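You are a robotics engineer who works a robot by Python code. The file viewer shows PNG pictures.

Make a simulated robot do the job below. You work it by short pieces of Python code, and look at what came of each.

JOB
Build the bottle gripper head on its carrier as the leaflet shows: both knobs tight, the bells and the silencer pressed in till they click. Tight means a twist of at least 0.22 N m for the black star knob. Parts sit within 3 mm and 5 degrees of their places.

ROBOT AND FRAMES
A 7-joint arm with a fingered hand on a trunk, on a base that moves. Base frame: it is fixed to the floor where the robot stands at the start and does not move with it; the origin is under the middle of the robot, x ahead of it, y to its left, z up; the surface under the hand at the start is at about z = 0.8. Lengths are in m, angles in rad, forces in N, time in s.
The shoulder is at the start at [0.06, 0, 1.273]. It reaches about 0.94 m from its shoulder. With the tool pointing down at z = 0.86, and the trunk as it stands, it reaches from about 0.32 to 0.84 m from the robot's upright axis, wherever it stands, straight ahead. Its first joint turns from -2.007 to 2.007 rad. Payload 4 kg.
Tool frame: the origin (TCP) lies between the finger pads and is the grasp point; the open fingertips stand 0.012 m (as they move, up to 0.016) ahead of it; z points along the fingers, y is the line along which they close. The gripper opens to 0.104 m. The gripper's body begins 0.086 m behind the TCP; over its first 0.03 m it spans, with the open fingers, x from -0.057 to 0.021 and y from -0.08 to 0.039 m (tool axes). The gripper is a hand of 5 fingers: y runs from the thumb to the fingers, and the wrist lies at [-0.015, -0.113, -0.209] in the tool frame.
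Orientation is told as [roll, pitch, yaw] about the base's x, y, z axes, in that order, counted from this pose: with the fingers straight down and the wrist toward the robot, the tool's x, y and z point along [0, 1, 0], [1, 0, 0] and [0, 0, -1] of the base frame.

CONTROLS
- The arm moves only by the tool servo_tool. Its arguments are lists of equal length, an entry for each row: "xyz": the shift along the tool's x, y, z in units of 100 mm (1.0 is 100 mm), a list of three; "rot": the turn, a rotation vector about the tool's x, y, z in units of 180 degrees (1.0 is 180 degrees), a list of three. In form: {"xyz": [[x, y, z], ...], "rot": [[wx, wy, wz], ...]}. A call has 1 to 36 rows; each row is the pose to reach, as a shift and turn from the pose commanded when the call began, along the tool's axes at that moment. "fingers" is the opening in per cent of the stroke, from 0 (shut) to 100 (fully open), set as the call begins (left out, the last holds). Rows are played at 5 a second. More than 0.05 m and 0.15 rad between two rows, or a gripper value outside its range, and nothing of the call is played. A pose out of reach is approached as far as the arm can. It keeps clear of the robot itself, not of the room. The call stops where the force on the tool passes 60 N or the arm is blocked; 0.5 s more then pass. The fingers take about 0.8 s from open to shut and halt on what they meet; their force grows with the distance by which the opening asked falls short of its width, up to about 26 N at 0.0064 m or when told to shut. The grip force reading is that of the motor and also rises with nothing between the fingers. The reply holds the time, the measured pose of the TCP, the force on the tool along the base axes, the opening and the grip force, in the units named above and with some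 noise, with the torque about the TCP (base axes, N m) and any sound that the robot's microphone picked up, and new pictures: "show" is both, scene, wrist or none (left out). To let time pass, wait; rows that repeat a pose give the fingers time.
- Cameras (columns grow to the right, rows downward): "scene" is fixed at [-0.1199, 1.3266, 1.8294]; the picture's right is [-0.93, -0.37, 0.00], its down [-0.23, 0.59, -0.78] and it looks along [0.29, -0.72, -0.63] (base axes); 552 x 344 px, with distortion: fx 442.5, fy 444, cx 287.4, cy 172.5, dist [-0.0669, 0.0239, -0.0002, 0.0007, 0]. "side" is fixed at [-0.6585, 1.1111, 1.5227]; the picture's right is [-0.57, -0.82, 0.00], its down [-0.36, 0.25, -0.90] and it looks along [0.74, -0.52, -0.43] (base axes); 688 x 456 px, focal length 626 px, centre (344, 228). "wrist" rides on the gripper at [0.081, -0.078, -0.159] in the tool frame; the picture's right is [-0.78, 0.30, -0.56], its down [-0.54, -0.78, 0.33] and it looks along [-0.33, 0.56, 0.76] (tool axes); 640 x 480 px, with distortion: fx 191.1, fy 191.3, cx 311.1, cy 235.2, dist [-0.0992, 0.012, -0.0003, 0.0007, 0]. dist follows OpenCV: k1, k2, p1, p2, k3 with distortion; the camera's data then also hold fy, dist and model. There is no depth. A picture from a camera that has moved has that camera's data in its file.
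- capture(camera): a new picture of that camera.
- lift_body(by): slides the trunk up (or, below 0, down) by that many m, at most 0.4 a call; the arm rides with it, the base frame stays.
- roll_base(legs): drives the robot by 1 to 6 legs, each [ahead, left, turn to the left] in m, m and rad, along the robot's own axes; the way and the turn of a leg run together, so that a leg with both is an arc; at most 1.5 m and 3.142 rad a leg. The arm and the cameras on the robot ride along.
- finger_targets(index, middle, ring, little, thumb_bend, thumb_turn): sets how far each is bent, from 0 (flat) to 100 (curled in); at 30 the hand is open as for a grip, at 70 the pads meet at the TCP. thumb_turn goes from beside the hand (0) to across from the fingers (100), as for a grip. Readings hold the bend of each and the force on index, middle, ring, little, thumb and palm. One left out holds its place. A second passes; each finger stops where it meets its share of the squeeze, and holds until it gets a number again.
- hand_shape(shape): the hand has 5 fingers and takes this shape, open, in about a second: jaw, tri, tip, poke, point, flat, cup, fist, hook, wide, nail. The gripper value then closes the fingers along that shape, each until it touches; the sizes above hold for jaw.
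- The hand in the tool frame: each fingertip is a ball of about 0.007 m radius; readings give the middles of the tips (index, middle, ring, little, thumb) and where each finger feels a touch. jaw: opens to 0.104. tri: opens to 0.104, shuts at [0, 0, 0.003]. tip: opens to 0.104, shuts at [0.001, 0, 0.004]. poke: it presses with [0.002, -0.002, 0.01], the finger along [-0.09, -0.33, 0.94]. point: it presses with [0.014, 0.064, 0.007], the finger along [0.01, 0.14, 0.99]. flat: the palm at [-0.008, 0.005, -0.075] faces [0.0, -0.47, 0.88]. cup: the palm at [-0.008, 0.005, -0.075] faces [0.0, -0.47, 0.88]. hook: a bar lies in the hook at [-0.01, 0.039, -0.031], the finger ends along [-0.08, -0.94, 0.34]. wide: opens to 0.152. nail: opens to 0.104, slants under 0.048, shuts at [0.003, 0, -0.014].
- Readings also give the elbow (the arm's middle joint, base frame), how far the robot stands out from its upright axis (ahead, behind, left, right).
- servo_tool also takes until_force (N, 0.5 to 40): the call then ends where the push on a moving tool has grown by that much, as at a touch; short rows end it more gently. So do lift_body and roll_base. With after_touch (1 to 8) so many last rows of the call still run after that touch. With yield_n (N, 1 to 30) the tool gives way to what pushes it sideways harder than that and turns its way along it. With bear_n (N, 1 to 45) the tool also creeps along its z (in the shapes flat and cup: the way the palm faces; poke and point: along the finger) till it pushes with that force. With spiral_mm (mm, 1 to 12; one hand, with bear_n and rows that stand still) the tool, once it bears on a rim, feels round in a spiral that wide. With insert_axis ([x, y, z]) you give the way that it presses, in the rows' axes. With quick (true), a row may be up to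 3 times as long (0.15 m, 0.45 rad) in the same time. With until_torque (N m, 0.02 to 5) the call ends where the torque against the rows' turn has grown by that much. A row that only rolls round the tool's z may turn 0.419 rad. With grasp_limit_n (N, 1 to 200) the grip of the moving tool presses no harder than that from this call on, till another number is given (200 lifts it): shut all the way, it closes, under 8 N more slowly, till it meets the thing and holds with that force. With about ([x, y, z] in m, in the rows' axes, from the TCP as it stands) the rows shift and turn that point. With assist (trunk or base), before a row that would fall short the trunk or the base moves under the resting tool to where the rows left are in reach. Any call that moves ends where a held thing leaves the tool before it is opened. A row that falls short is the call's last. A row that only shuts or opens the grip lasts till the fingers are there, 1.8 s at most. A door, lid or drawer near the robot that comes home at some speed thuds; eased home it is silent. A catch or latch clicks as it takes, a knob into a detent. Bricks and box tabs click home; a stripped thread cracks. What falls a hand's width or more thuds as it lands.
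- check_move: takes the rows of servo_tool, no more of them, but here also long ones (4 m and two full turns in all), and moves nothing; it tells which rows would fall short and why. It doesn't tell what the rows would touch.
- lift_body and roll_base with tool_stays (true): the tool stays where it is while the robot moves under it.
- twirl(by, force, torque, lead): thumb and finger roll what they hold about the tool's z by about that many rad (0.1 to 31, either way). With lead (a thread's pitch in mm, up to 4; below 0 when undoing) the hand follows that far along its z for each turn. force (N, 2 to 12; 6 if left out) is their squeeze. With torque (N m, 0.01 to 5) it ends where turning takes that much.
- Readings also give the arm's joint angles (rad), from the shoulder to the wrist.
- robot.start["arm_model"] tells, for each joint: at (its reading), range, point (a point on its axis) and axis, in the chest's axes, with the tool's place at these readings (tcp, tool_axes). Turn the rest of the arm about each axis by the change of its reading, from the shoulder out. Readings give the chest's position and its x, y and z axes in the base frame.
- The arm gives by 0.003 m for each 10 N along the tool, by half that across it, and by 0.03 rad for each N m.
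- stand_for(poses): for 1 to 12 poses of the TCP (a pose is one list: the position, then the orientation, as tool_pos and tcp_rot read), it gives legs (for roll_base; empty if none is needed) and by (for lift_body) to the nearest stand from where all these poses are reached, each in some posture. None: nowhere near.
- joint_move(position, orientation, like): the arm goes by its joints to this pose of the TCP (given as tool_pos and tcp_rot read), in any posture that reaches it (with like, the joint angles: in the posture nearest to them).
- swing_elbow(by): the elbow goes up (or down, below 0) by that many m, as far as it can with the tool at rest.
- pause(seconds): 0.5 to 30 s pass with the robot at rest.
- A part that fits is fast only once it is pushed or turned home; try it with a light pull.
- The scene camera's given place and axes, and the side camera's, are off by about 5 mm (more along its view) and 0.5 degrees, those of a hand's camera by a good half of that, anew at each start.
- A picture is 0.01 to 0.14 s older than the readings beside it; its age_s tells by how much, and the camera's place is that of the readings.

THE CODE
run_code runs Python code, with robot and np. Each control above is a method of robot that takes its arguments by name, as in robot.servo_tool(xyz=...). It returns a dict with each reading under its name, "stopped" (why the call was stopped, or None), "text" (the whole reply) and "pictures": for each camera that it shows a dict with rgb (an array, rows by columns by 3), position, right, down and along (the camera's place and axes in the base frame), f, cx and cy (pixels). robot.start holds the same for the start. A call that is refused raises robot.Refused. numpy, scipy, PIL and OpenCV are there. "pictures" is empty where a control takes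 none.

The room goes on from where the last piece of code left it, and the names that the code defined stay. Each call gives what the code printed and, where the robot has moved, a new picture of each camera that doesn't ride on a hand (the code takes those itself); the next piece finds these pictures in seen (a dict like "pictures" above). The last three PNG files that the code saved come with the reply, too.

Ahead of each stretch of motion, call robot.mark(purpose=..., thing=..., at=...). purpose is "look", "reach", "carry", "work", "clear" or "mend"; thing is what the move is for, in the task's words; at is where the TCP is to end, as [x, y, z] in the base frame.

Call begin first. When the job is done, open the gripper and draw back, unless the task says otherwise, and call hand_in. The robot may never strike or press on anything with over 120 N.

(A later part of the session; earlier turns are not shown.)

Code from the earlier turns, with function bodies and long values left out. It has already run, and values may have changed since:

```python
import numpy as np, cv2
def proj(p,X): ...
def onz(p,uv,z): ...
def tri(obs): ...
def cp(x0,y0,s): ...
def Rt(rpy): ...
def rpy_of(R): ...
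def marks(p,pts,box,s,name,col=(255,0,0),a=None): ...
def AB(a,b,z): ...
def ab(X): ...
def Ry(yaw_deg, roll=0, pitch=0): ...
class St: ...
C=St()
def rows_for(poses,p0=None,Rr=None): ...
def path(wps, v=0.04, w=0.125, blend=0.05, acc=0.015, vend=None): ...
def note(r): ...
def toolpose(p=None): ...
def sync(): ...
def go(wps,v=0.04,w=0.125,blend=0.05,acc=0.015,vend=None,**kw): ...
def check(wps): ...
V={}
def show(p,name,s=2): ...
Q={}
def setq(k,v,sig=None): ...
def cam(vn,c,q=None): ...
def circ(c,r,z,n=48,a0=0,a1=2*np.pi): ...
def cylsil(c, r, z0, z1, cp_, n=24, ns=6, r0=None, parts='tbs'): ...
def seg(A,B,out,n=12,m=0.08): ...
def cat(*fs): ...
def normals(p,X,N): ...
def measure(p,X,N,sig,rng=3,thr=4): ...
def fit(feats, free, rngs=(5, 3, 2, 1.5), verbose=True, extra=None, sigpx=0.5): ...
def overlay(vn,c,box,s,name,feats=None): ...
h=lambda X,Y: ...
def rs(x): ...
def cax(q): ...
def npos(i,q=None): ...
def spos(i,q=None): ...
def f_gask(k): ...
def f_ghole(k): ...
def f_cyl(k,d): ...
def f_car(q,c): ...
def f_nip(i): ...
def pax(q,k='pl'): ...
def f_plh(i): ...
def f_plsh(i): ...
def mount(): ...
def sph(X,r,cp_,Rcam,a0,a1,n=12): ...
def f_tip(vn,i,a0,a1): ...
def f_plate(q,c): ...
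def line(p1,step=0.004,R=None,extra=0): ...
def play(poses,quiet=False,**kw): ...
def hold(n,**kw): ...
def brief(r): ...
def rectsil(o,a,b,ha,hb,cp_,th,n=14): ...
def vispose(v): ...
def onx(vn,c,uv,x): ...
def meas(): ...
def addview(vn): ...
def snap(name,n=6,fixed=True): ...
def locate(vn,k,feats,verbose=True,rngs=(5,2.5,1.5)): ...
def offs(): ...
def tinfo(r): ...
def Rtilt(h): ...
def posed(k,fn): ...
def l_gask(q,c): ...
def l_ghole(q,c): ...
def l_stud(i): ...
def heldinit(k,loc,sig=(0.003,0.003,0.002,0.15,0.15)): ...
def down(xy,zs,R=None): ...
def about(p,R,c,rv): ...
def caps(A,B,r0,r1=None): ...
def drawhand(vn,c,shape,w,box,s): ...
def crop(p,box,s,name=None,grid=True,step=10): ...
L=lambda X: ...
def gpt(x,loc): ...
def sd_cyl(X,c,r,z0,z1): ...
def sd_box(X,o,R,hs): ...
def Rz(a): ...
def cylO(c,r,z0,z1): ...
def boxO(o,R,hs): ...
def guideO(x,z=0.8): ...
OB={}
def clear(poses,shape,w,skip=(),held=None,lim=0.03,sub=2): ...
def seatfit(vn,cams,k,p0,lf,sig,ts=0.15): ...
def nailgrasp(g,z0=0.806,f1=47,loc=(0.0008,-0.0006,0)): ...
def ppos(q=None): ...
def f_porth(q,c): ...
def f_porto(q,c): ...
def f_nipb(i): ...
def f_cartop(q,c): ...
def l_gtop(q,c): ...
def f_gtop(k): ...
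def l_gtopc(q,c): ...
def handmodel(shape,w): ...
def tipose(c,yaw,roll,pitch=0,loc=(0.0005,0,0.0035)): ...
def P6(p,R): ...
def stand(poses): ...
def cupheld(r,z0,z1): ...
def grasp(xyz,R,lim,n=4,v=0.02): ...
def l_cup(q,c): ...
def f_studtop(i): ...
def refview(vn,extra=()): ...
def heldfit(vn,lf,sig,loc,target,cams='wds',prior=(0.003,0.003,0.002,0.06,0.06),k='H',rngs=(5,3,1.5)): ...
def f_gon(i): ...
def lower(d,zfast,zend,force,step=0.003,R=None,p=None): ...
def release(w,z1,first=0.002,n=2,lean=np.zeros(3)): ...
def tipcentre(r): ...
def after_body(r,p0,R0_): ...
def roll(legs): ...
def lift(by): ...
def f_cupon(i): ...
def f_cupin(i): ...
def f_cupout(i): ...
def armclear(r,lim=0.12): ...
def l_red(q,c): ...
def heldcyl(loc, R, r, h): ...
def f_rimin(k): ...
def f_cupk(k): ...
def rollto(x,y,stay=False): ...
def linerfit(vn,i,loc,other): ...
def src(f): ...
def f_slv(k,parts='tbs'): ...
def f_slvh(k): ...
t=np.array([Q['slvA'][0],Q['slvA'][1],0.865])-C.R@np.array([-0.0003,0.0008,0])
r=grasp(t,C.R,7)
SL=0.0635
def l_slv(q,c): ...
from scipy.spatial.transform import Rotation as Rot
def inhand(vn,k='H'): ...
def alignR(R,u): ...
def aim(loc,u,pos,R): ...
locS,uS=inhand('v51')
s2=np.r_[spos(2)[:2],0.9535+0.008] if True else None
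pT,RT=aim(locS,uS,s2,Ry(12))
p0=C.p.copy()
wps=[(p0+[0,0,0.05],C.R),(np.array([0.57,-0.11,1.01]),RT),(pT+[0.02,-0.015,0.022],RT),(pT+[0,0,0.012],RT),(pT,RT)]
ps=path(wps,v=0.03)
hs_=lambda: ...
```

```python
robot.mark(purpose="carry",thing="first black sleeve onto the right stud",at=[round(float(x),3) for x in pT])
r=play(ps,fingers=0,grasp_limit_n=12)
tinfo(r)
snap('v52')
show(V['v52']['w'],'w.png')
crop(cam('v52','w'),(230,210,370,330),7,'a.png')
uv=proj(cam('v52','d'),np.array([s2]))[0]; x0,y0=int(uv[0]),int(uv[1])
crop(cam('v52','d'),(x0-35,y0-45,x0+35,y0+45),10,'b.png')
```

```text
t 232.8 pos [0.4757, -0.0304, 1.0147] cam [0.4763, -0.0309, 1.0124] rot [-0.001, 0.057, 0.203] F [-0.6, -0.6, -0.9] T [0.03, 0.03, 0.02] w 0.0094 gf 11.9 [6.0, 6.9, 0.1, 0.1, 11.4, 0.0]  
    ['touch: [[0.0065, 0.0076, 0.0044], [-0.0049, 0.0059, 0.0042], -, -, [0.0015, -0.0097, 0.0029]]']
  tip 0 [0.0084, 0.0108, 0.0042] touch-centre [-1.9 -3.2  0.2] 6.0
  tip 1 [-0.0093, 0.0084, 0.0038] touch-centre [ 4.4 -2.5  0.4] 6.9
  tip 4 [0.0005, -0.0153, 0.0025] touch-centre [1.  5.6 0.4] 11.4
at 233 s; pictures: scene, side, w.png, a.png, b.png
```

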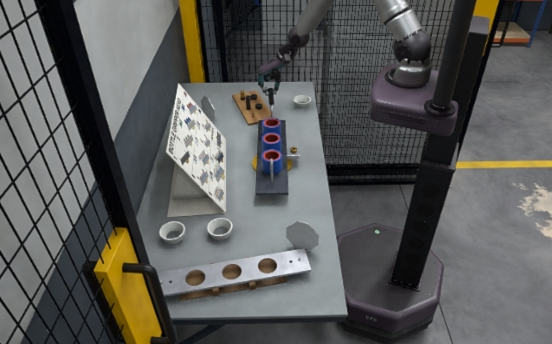

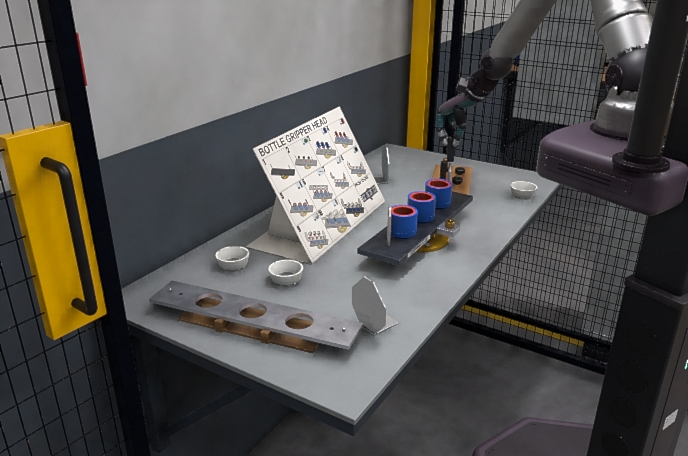

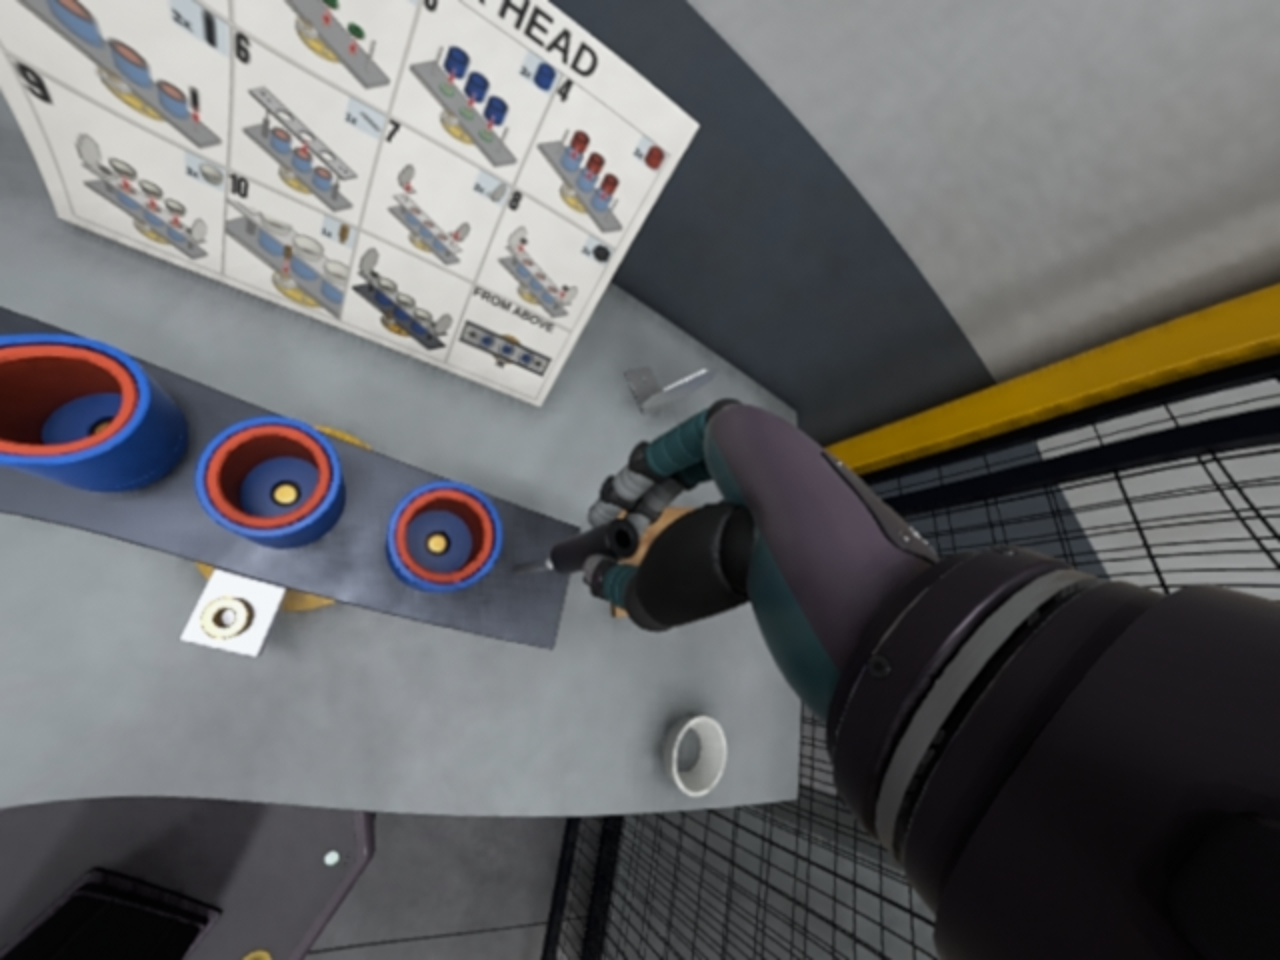

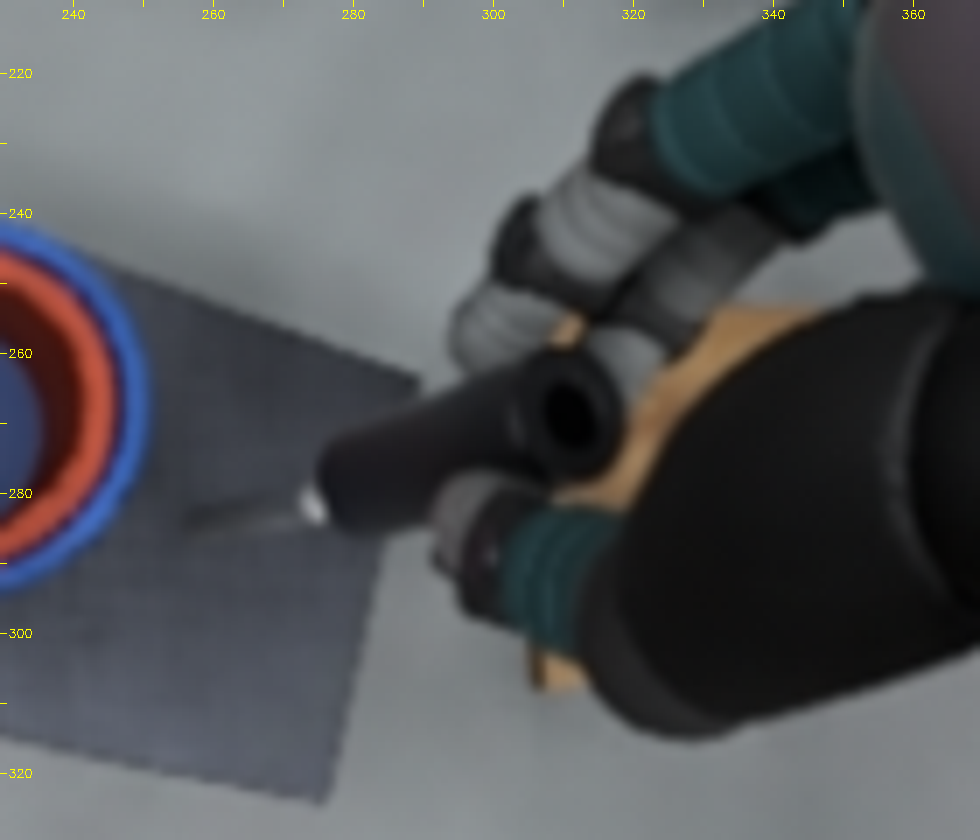

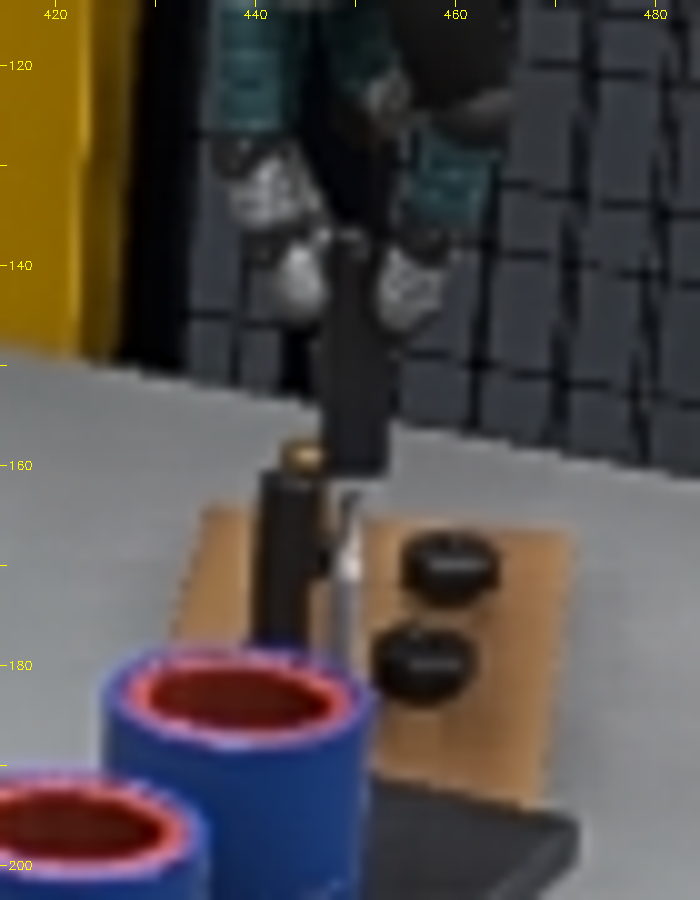

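```python
refview('v52',[(f_cupon(2),'b'),(f_cupon(3),'b')])
d=heldfit('v52',l_slv,'k',locS,np.r_[spos(2)[:2],0.9535],cams='w')
print(inhand('v52'))
fs=list(fit.feats)+[('v52','w',lambda q,c: cylsil(spos(2,q) if False else spos(2)[:2],0.004,0.8535,0.9535,c,n=8,ns=16),'l')]
overlay('v52','w',(245,245,335,305),11,'a.png',feats=fs)
H1=Q['H'].copy()
d=heldfit('v52',l_slv,'k',locS,np.r_[spos(2)[:2],0.9535],cams='wds')
fs=list(fit.feats)+[('v52',c_,lambda q,c: cylsil(spos(2)[:2],0.004,0.8535,0.9535,c,n=4,ns=10),'l') for c_ in 'ds']
overlay('v52','d',(430,130,470,190),14,'b.png',feats=fs)
uv=proj(cam('v52','s'),np.array([s2]))[0]; x0,y0=int(uv[0]),int(uv[1])
overlay('v52','s',(x0-20,y0-25,x0+20,y0+25),16,'c.png',feats=fs)
```

```text
view n [53, 2, 34, 36] vis-meas [-0.2  1.1 -2.6] cmd-vis [-0.2 -3.5  3.6]
w off [-2.3  3.3  5. ] tilt [-0.9  2.8] in tool [-0.1 -0.1 53. ] n [52] res 0.18
(array([-0.00014502, -0.00014691,  0.05298914]), array([ 0.00399029, -0.00658389, -0.99997036]))
wds off [-2.8  3.6  6.9] tilt [-1.3  2.2] in tool [ 0.3 -0.6 51.1] n [52, 34, 49] res 0.24
at 233 s; pictures: a.png, b.png, c.png
```

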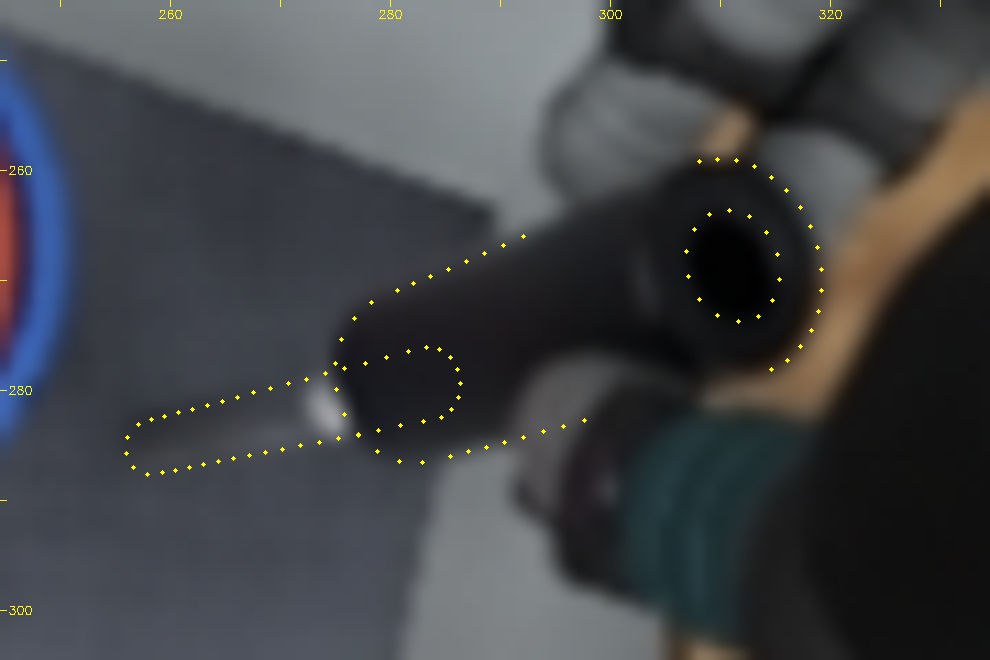

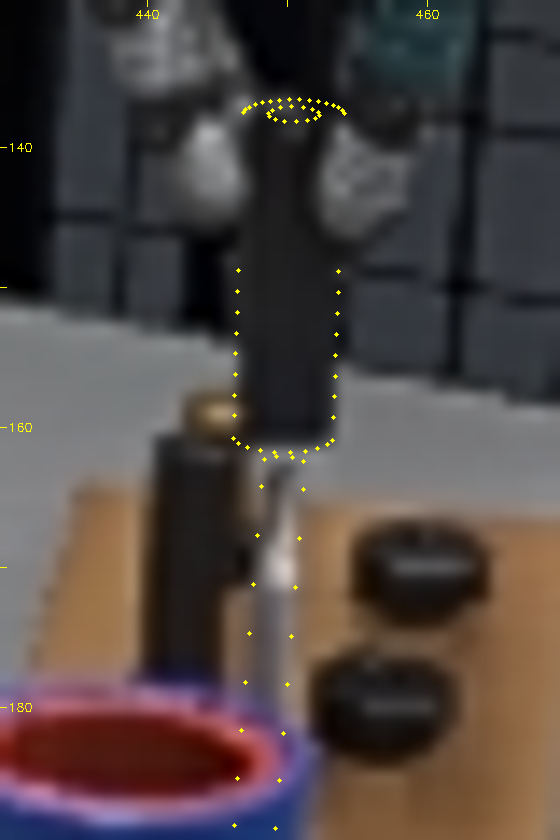

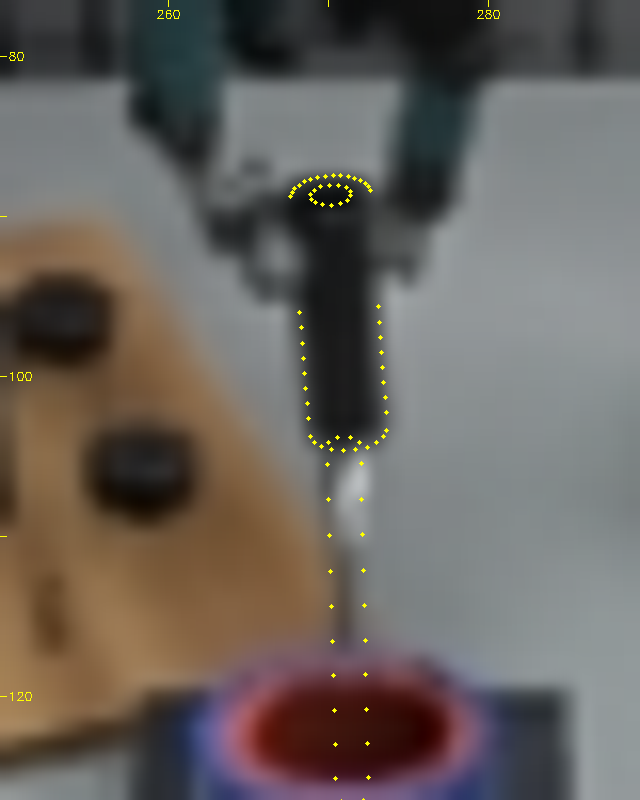

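```python
Q['H']=H1
locS,uS=inhand('v52')
d=H1[:3]-np.r_[spos(2)[:2],0.9535]
d=np.array([-0.0025,0.0034,0.0055])
tv,Rv=vispose('v52')
# rotation that sets the sleeve plumb, applied to the commanded pose about the sleeve's foot
a=Rv@uS; v=np.cross(a,[0,0,1.]); dR=Rot.from_rotvec(v).as_matrix()
foot=C.p+C.R@locS
R1=dR@C.R; foot1=foot-np.r_[d[:2],0]
p1=foot1-R1@locS
print(p1,np.degrees(v))
print(clear([(p1,R1),(p1-[0,0,0.107],R1)],'tri',0.018,lim=0.04))
Rh=Rot.from_rotvec(v/2).as_matrix()@C.R
ps=[((foot+foot1)/2-Rh@locS,Rh),(p1,R1),(p1-[0,0,0.002],R1)]+[(p1-[0,0,z],R1) for z in np.arange(0.004,0.0201,0.002)]
r=play(ps,until_force=3)
tinfo(r); print(C.p-p1)
```

```text
[ 0.4754145  -0.03712251  1.01507006] [ 0.85421253 -2.77395317  0.        ]
[('stud2', 5, 'thumb', 1), ('cup3', 27, 'index', 1)]
t 235.1 pos [0.4741, -0.0378, 1.006] cam [0.4742, -0.0377, 1.0058] rot [0.005, 0.015, 0.201] F [0.8, 0.1, -0.3] T [-0.01, -0.04, 0.03] w 0.0106 gf 11.8 [6.6, 7.3, 0.0, 0.1, 12.0, 0.0] STOP: stopped in row 9: the force on the tool changed by as much as was asked; the commanded pose now lies on the row's line, as far along as the tool got
    ['touch: [[0.0065, 0.0081, 0.0043], [-0.0046, 0.0057, 0.0047], -, -, [0.0014, -0.0107, 0.0031]]']
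  tip 0 [0.0084, 0.0108, 0.0042] touch-centre [-1.9 -2.7  0.1] 6.6
  tip 1 [-0.0093, 0.0084, 0.0038] touch-centre [ 4.7 -2.7  0.9] 7.3
  tip 4 [0.0002, -0.0162, 0.0028] touch-centre [1.2 5.5 0.3] 12.0
[ 0.      0.     -0.0091]
at 235 s; pictures: scene, side
```

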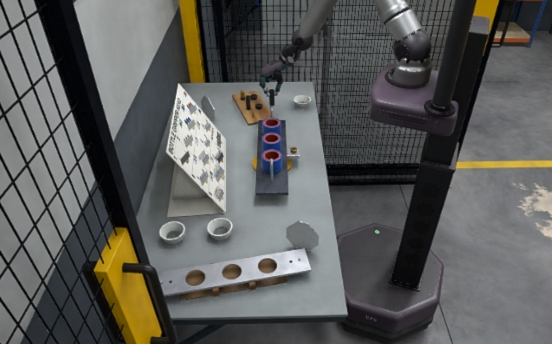

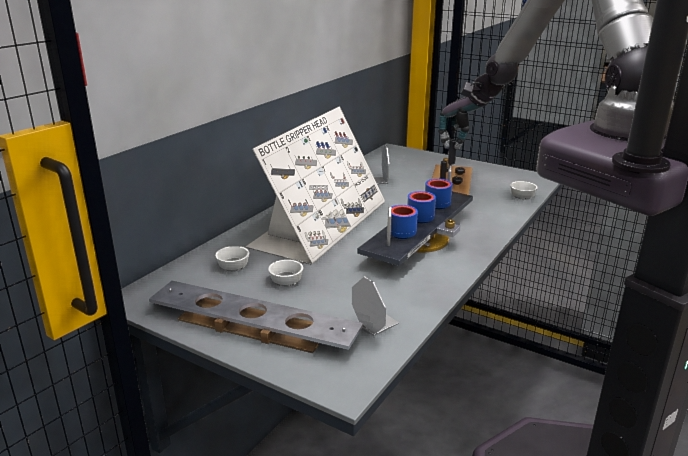

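```python
snap('v53')
refview('v53',[(f_cupon(2),'b'),(f_cupon(3),'b')])
def studfs(vn,i,cams='w'): return [(vn,c_,lambda q,c: cylsil(spos(i)[:2],0.004,0.8535,0.9535,c,n=6,ns=12),'l') for c_ in cams]
d=heldfit('v53',l_slv,'k',locS,np.r_[spos(2)[:2],0.9535],cams='w')
print(inhand('v53'))
overlay('v53','w',(245,245,335,305),11,'a.png',feats=list(fit.feats)+studfs('v53',2))
crop(cam('v53','w'),(245,245,335,305),11,'c.png')
crop(cam('v53','d'),(430,130,470,190),14,'b.png')
```

```text
view n [51, 6, 34, 36] vis-meas [ 0.1  1.8 -2.4] cmd-vis [ 1.1 -1.1  2.4]
w off [-2.1 -2.4 -2.6] tilt [0.2 1. ] in tool [-0.  -0.7 52.6] n [52] res 0.11
(array([-8.22891999e-06, -6.60775191e-04,  5.26477546e-02]), array([ 6.12056845e-04,  3.25987604e-03, -9.99994499e-01]))
at 235 s; pictures: a.png, c.png, b.png
```

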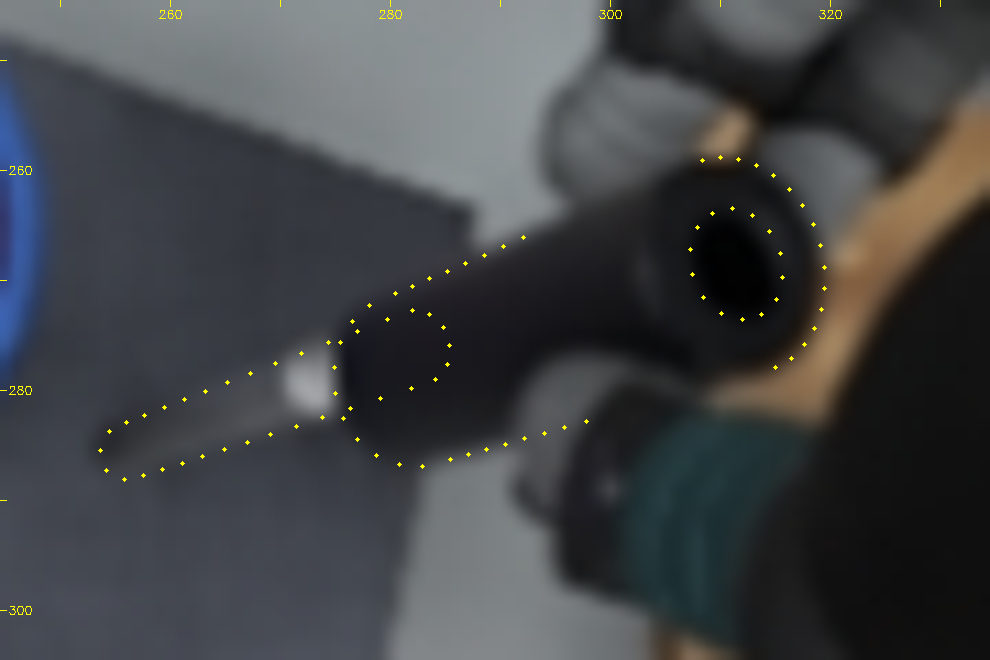

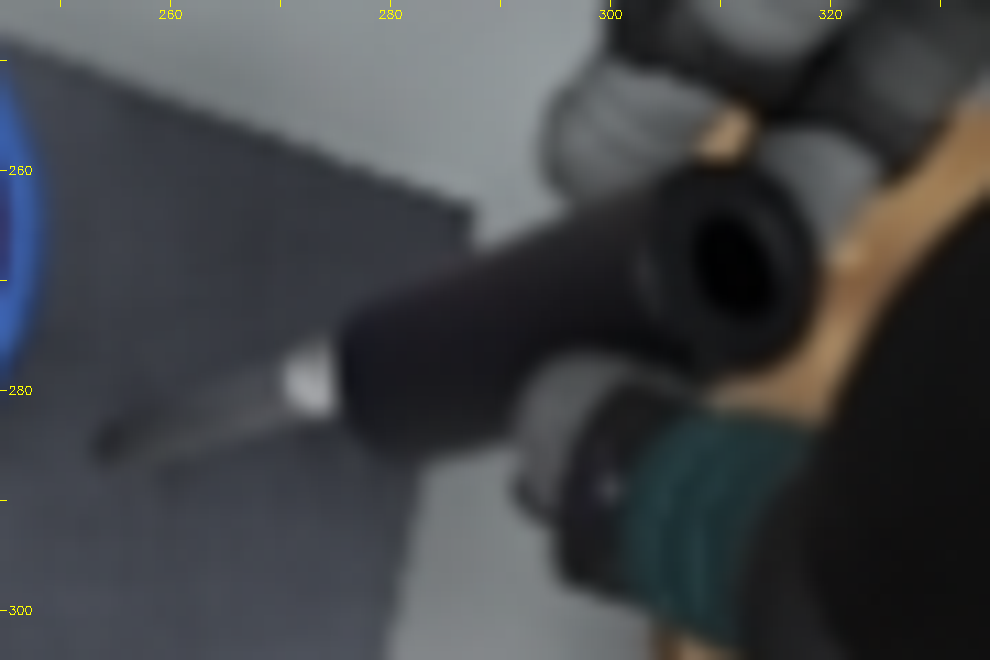

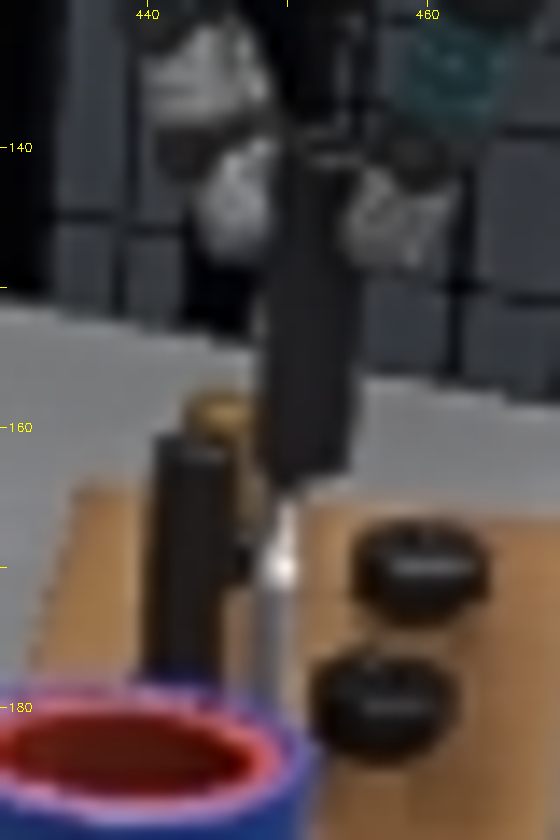

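```python
def slvfit(vn,i,loc,cups):
    refview(vn,[(f_cupon(k),'b') for k in cups])
    d=heldfit(vn,l_slv,'k',loc,np.r_[spos(i)[:2],0.9535],cams='w')
    return Q['H'][:3]-np.r_[spos(i)[:2],0.9535]
p0=C.p.copy()
r=play([(p0+[0.0005,0.0005,0.0018],C.R),(p0+[0.0021,0.0022,0.002],C.R),(p0+[0.0021,0.0022,0.002],C.R)])
snap('v54'); d=slvfit('v54',2,locS,(2,3))
overlay('v54','w',(245,245,335,305),11,'a.png',feats=list(fit.feats)+studfs('v54',2))
crop(cam('v54','d'),(430,130,470,190),14,'b.png')
```

```text
t 235.9 pos [0.4776, -0.035, 1.0061] cam [0.4772, -0.0354, 1.0072] rot [0.005, 0.015, 0.199] F [0.2, -0.2, 0.0] T [-0.03, -0.01, -0.03] w 0.01 gf 12.1 [6.8, 6.5, 0.0, 0.0, 11.4, 0.0]  
    ['touch: [[0.0064, 0.0086, 0.0044], [-0.0057, 0.0058, 0.0049], -, -, [0.0023, -0.0104, 0.0025]]']
view n [50, 2, 33, 36] vis-meas [-0.2  2.  -1.8] cmd-vis [ 0.2 -1.8  3.3]
w off [ 1.2  0.8 -1. ] tilt [0.  0.2] in tool [ 0.2 -0.4 52.2] n [53] res 0.17
at 236 s; pictures: scene, side, a.png, b.png
```

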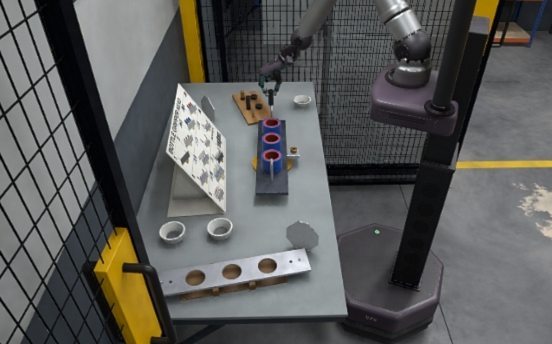

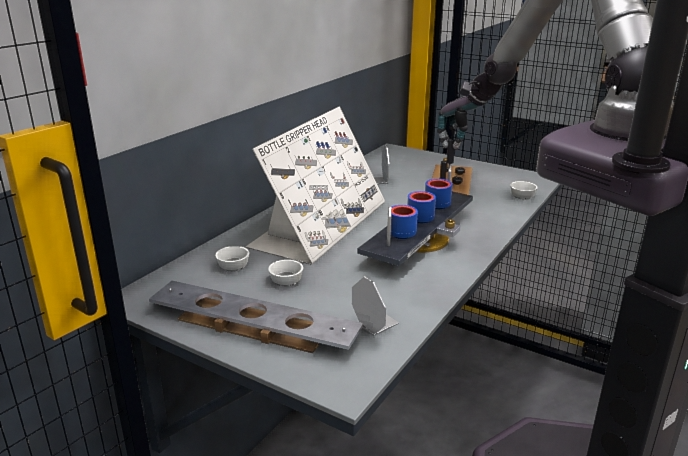

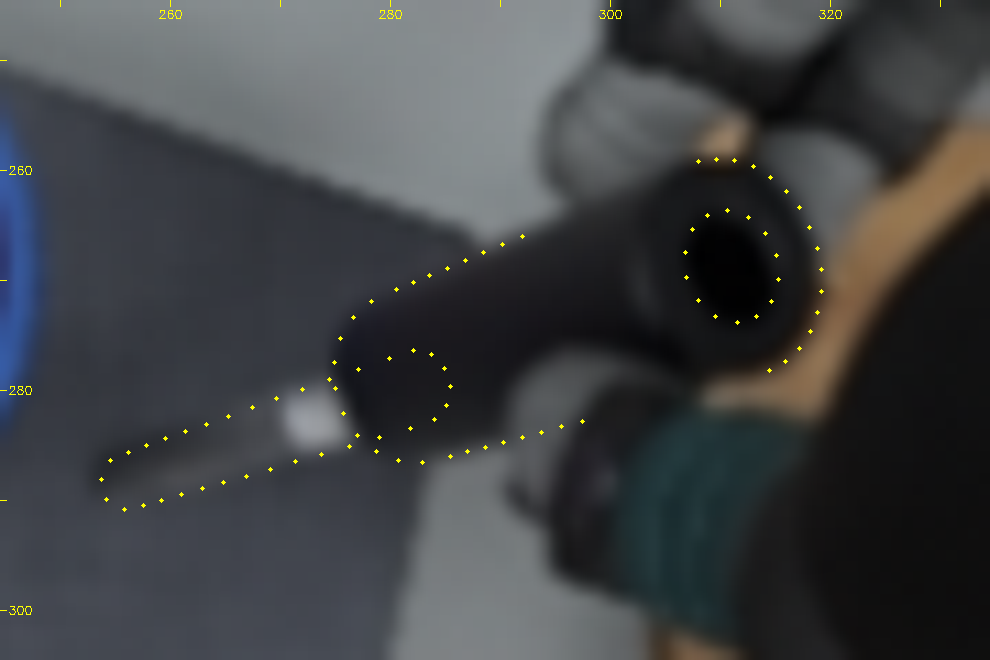

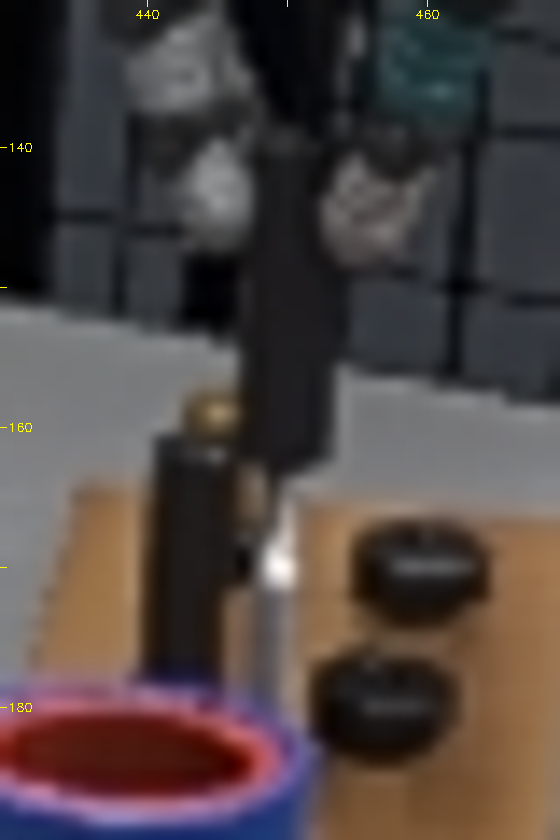

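```python
p0=C.p.copy()+[-0.0005,-0.0003,0]
ps=[(p0-[0,0,z],C.R) for z in (0.001,0.0025,0.004,0.0055,0.007,0.009,0.012,0.016,0.02)]
r=play(ps,until_force=4)
print(C.p-p0)
```

```text
t 239.0 pos [0.4774, -0.036, 0.9869] cam [0.4765, -0.0369, 0.9869] rot [0.008, 0.018, 0.203] F [-1.7, -0.2, -0.2] T [0.04, 0.07, 0.01] w 0.0095 gf 12.2 [7.0, 5.4, 0.0, 0.0, 11.4, 0.1]  
    ['touch: [[0.0055, 0.007, 0.0043], [-0.0059, 0.0046, 0.004], -, -, [0.0008, -0.0104, 0.0025]]']
[ 0.    0.   -0.02]
at 239 s; pictures: scene, side
```

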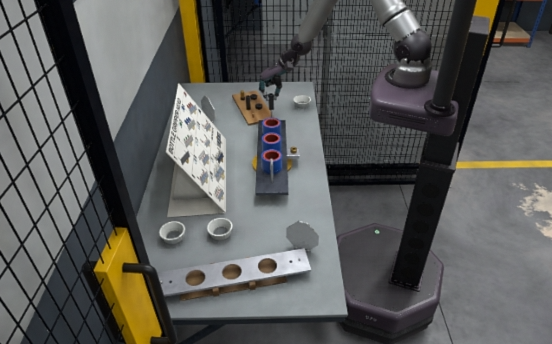

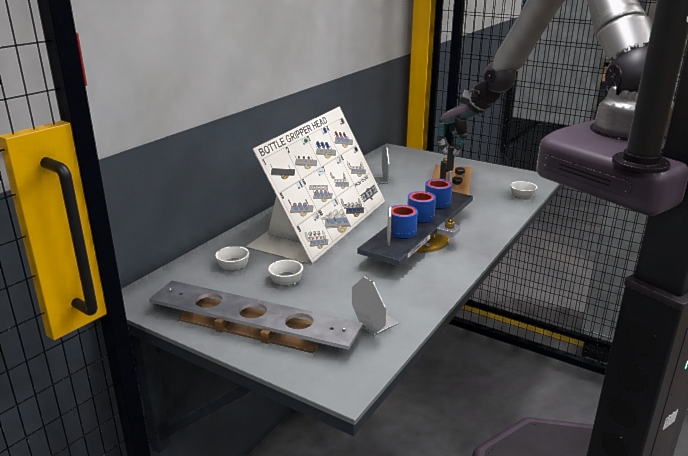

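```python
p0=C.p.copy(); R0_=C.R.copy(); R1=Ry(12)
from scipy.spatial.transform import Slerp
sl=Slerp([0,1],Rot.from_matrix([R0_,R1]))
zs=np.r_[np.arange(0.005,0.0751,0.005),0.078,0.081,0.084,0.087]
ps=[(p0+[-0.0012*min(1,z/0.03),0,-z],sl(min(1,z/0.04)).as_matrix()) for z in zs]
r=play(ps,until_force=6)
tinfo(r)
snap('v55'); crop(cam('v55','w'),(220,200,380,340),6,'a.png')
```

```text
t 243.4 pos [0.4758, -0.0361, 0.9072] cam [0.4766, -0.035, 0.9079] rot [0.002, 0.002, 0.202] F [-1.8, 2.2, 2.0] T [-0.01, 0.01, 0.0] w 0.0081 gf 12.8 [8.1, 6.7, 0.1, 0.1, 12.2, 0.0] STOP: stopped in row 19: the force on the tool changed by as much as was asked; the commanded pose now lies on the row's line, as far along as the tool got
    ['touch: [[0.0069, 0.0069, 0.0044], [-0.005, 0.0056, 0.0056], -, -, [0.001, -0.0116, 0.0035]]']
  tip 0 [0.0084, 0.0108, 0.0042] touch-centre [-1.5 -3.9  0.2] 8.1
  tip 1 [-0.008, 0.0084, 0.0047] touch-centre [ 3.  -2.8  0.9] 6.7
  tip 4 [0.0007, -0.0166, 0.0025] touch-centre [0.3 5.  1. ] 12.2
at 243 s; pictures: scene, side, a.png
```

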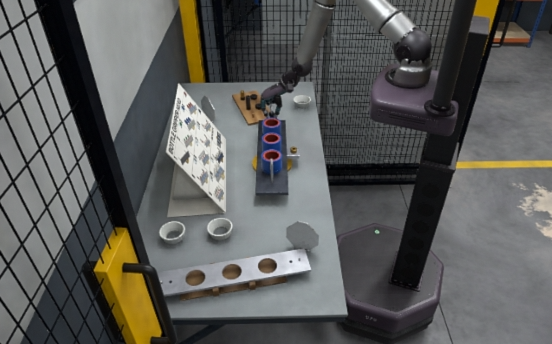

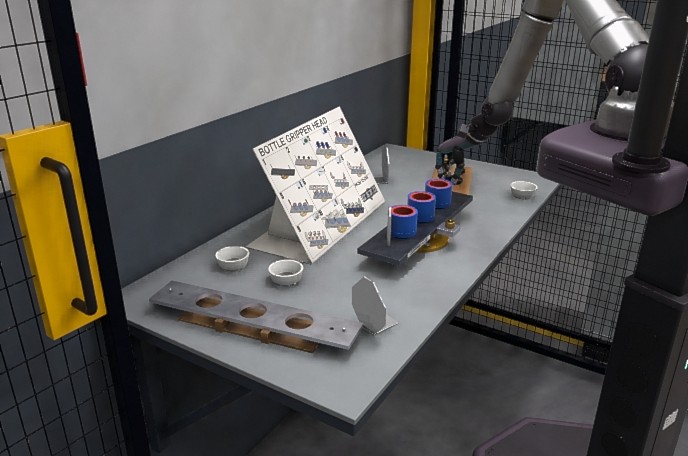

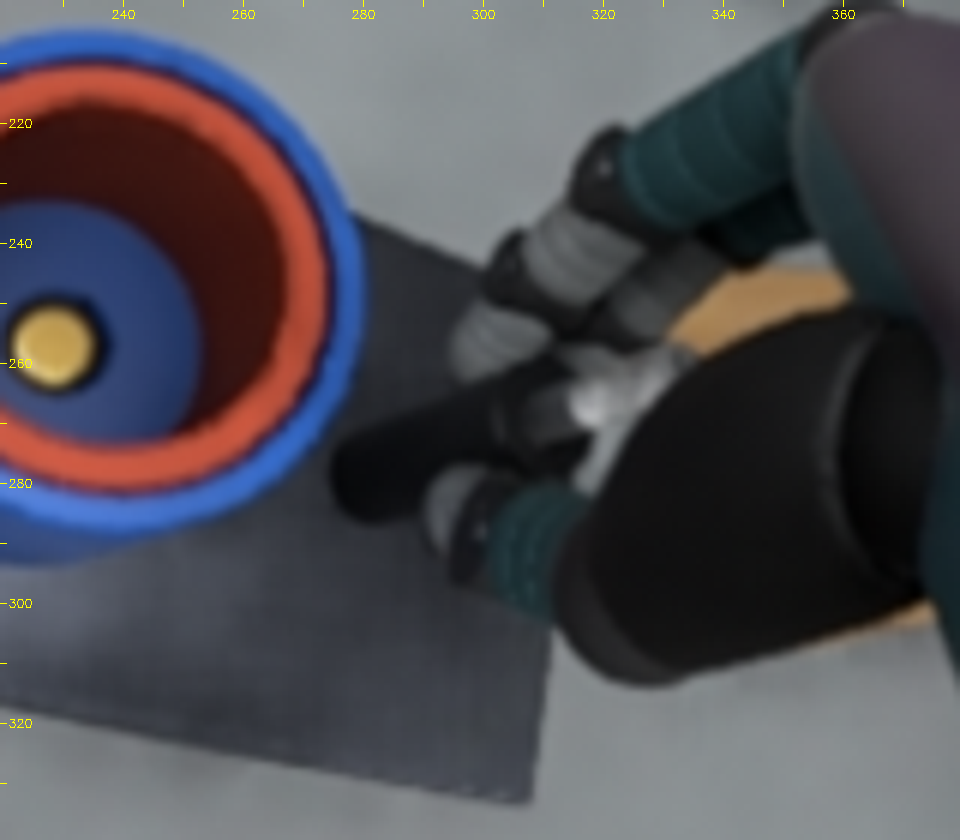

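```python
OB['slv2']=cylO(spos(2)[:2],0.0095,0.85,0.9175)
p0=C.p.copy(); RS=Ry(3)
hv=np.array([Q['slvB'][0],Q['slvB'][1],0.897])-RS@np.array([0,-0.0015,0])
rel=[(p0+[0,0,z],C.R) for z in (0.0005,0.002)]
wps=[(p0+[0,0,0.085],C.R),(np.array([0.56,-0.11,0.995]),Ry(6)),(hv+[0,0,0.04],RS),(hv,RS)]
ps=path(wps,v=0.035,blend=0.03)
print(len(ps),clear(ps,'tri',0.042,lim=0.04)); print(clear([(hv-[0,0,0.032],RS)],'tri',0.042,lim=0.04))
print(check(ps+[(hv-[0,0,0.032],RS)]).split('\n')[0])
robot.mark(purpose="clear",thing="first black sleeve",at=[0.476,-0.036,0.91])
r=play(rel,fingers=42)
robot.mark(purpose="reach",thing="second black sleeve",at=[round(float(x),3) for x in hv])
r=go(wps,v=0.035,blend=0.03)
snap('v56')
fs=[('v56','w',f_slv('slvB'),'k')]
fit(fs,['slvB'],rngs=(5,2.5,1.5))
overlay('v56','w',(220,180,400,340),6,'a.png')
```

```text
12 [('slv2', 10, 'thumb', 0), ('stud2', 15, 'ring', 0), ('slvB', 19, 'thumb', 11), ('cup3', 29, 'thumb', 0)]
[('slvB', 9, 'thumb', 0), ('knobA', 30, 'thumb', 0)]
every row is in reach
t 245.1 pos [0.4738, -0.0367, 0.9076] cam [0.4754, -0.0356, 0.908] rot [0.002, 0.002, 0.202] F [-0.8, 0.3, 0.2] T [-0.03, 0.01, 0.0] w 0.0433 gf 0.0 [0.0, 0.0, 0.1, 0.1, 0.1, 0.0]  
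t 248.3 pos [0.652, -0.1879, 0.8975] cam [0.6518, -0.1885, 0.8966] rot [0.008, 0.002, 0.045] F [0.1, -0.2, 0.1] T [-0.02, 0.01, 0.02] w 0.0432 gf 0.1 [0.0, 0.0, 0.0, 0.0, 0.0, 0.1]  
n 41 med|e| 0.238
  slvB [ 0.6514 -0.1856] +- [0.2 0.2]
at 248 s; pictures: scene, side, a.png
```

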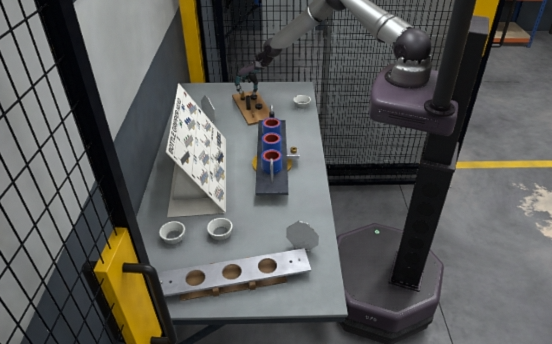

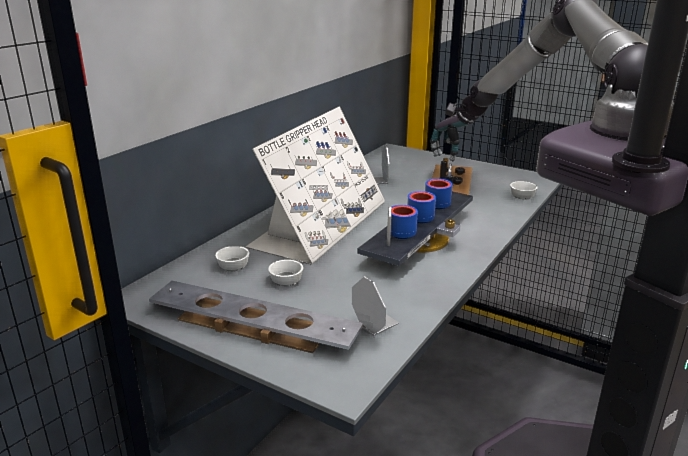

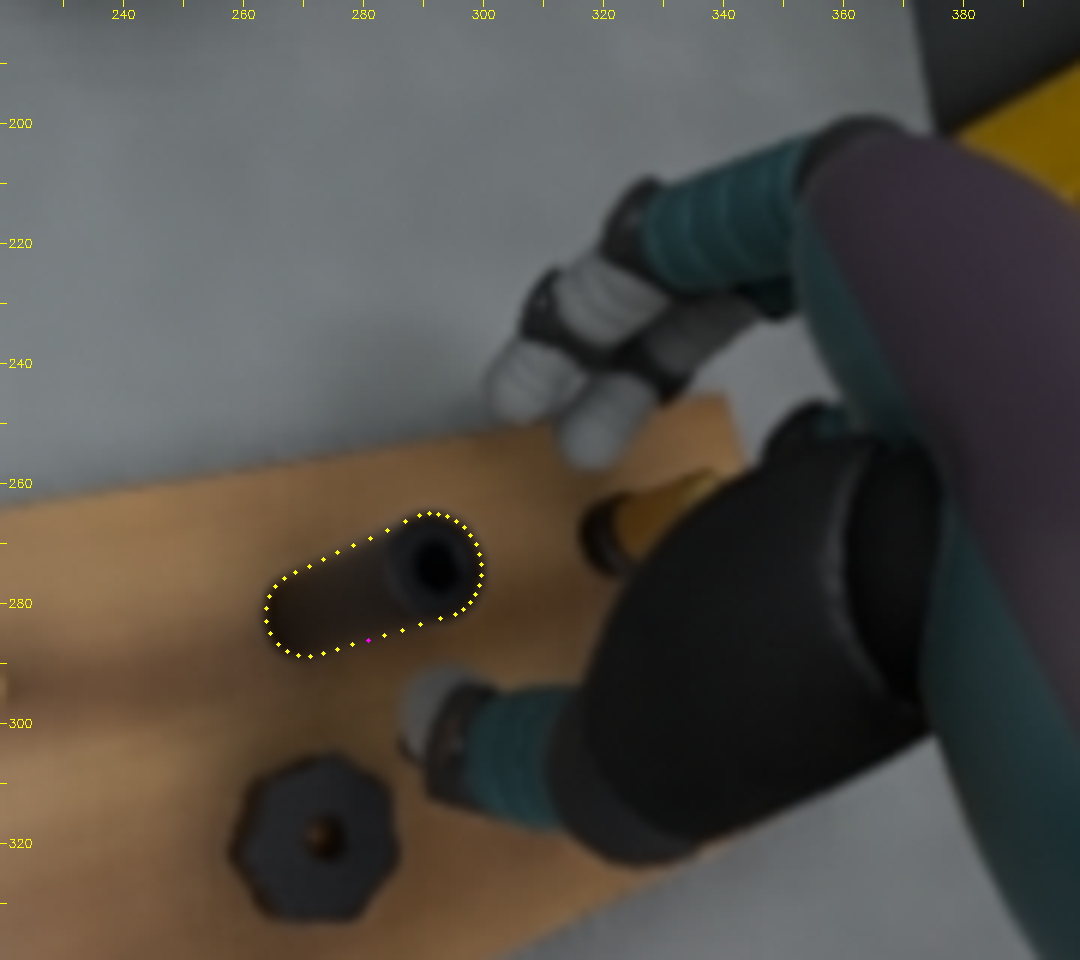

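```python
robot.mark(purpose="reach",thing="second black sleeve",at=[0.651,-0.186,0.865])
t=np.array([Q['slvB'][0],Q['slvB'][1],0.865])-C.R@np.array([-0.0003,-0.001,0])
t[:2]-=0.5*offs()[:2]
r=grasp(t,C.R,7)
print(tipcentre(r))
snap('v57')
d=heldfit('v57',l_slv,'k',locS,np.r_[Q['slvB'],0.8105],cams='w'); print(inhand('v57'))
crop(cam('v57','w'),(230,210,370,330),7,'a.png')
```

```text
t 251.9 pos [0.6517, -0.1847, 0.8645] cam [0.6511, -0.1852, 0.8638] rot [0.008, 0.002, 0.045] F [0.0, -0.6, -0.3] T [0.01, 0.01, 0.0] w 0.0112 gf 4.6 [2.4, 2.6, 0.0, 0.1, 5.0, 0.0]  
    ['mean force: [-0.1, 0.04, -0.09]', 'touch: [[0.007, 0.0095, 0.0042], [-0.0067, 0.0063, 0.0043], -, -, [0.0008, -0.0087, 0.0027]]']
  tip 0 [0.0088, 0.0127, 0.0033] touch-centre [-1.8 -3.2  0.9] 2.4
  tip 1 [-0.0097, 0.0113, 0.0039] touch-centre [ 3.  -5.   0.4] 2.6
  tip 4 [-0.0002, -0.0158, 0.0032] touch-centre [ 1.   7.1 -0.5] 5.0
[-0.0015 -0.0013  0.    ]
w off [0.4 1.1 1.2] tilt [0.1 0.9] in tool [-0.2  0.3 52.6] n [51] res 0.14
(array([-0.00017244,  0.00034651,  0.05260057]), array([ 0.00702208,  0.01366839, -0.99988193]))
at 252 s; pictures: scene, side, a.png
```

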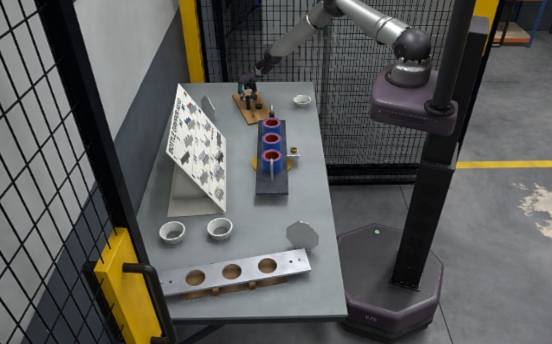

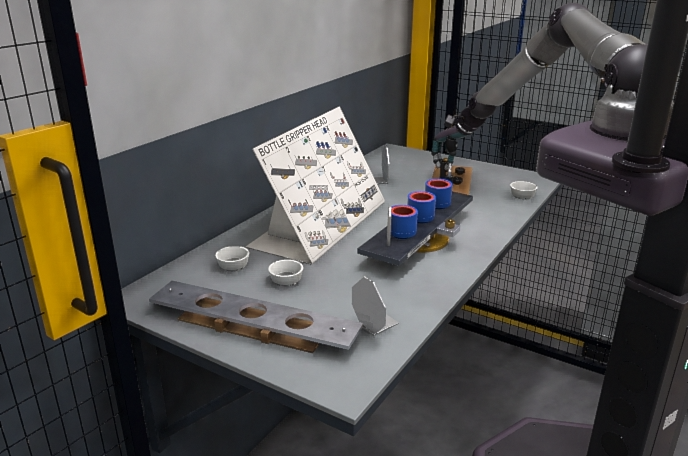

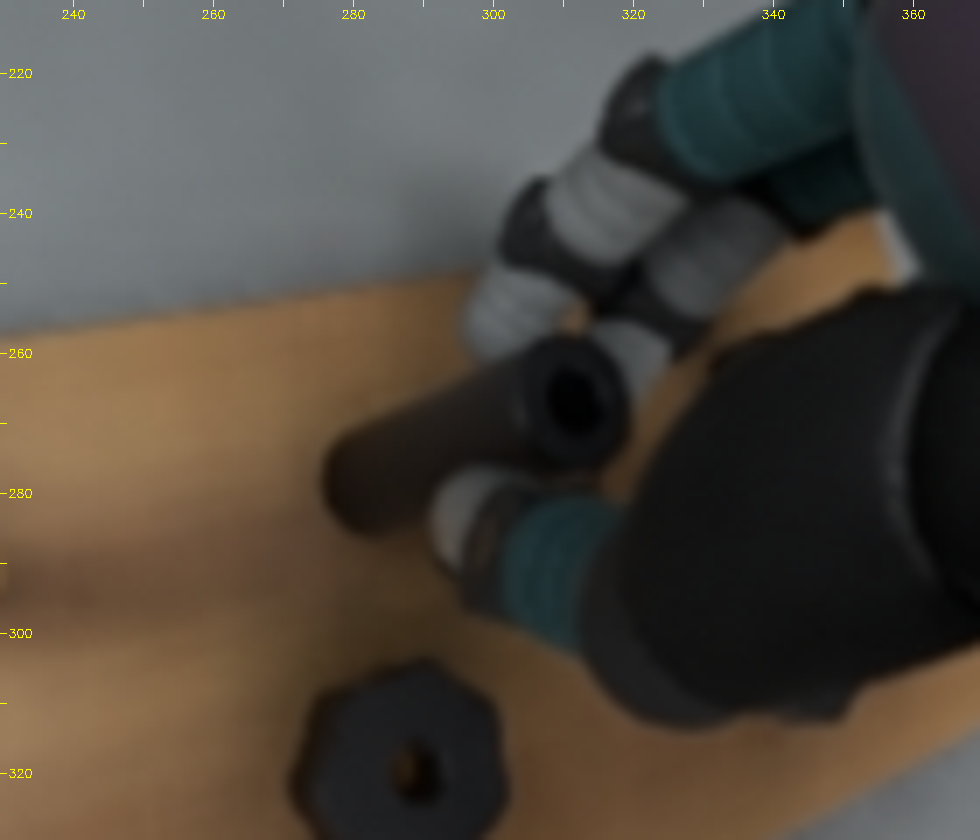

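```python
OB.pop('slvB',None)
locS=np.array([0,0.0,0.0528]); RT=Ry(33)
pT=np.r_[spos(1)[:2],0.9535+0.007]-RT@locS
p0=C.p.copy()
wps=[(p0+[0,0,0.05],C.R),(np.array([0.60,-0.10,1.035]),Ry(8)),(pT+[0.012,-0.02,0.022],Ry(32)),(pT+[0,0,0.012],RT),(pT,RT)]
ps=path(wps,v=0.04,acc=0.012)
ps=ps[:-1]+[(pT+[0,0,0.002],RT),(pT,RT)]
print(len(ps),clear(ps,'tri',0.018,lim=0.04,held=heldcyl(locS,RT,0.0093,SL)))
print(check(ps).split('\n')[0])
robot.mark(purpose="carry",thing="second black sleeve onto the left stud",at=[round(float(x),3) for x in pT])
r=play(ps,fingers=0,grasp_limit_n=12)
snap('v58'); d=slvfit('v58',1,locS,(1,2))
overlay('v58','w',(235,235,335,305),10,'a.png',feats=list(fit.feats)+studfs('v58',1))
uv=proj(cam('v58','d'),np.array([np.r_[spos(1)[:2],0.9535]]))[0]; x0,y0=int(uv[0]),int(uv[1])
crop(cam('v58','d'),(x0-20,y0-35,x0+20,y0+30),14,'b.png')
```

```text
21 [('stud1', 8, 'held', 20), ('knobA', 22, 'held', 0), ('table', 24, 'held', 0)]
every row is in reach
t 257.4 pos [0.3439, 0.2791, 1.0129] cam [0.3434, 0.2777, 1.0131] rot [0.007, 0.003, 0.571] F [0.3, -0.2, -0.4] T [0.01, 0.01, 0.01] w 0.0094 gf 8.1 [4.2, 4.4, 0.0, 0.0, 7.7, 0.1]  
    ['touch: [[0.0072, 0.0074, 0.0045], [-0.0059, 0.0054, 0.0037], -, -, [0.001, -0.009, 0.0033]]']
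view n [49, 12, 21, 35] vis-meas [ 0.6  1.  -2. ] cmd-vis [-1.4  0.1  2.3]
w off [0.6 1.7 5.6] tilt [0.5 1. ] in tool [ 1.4  0.3 51.9] n [48] res 0.1
at 257 s; pictures: scene, side, a.png, b.png
```

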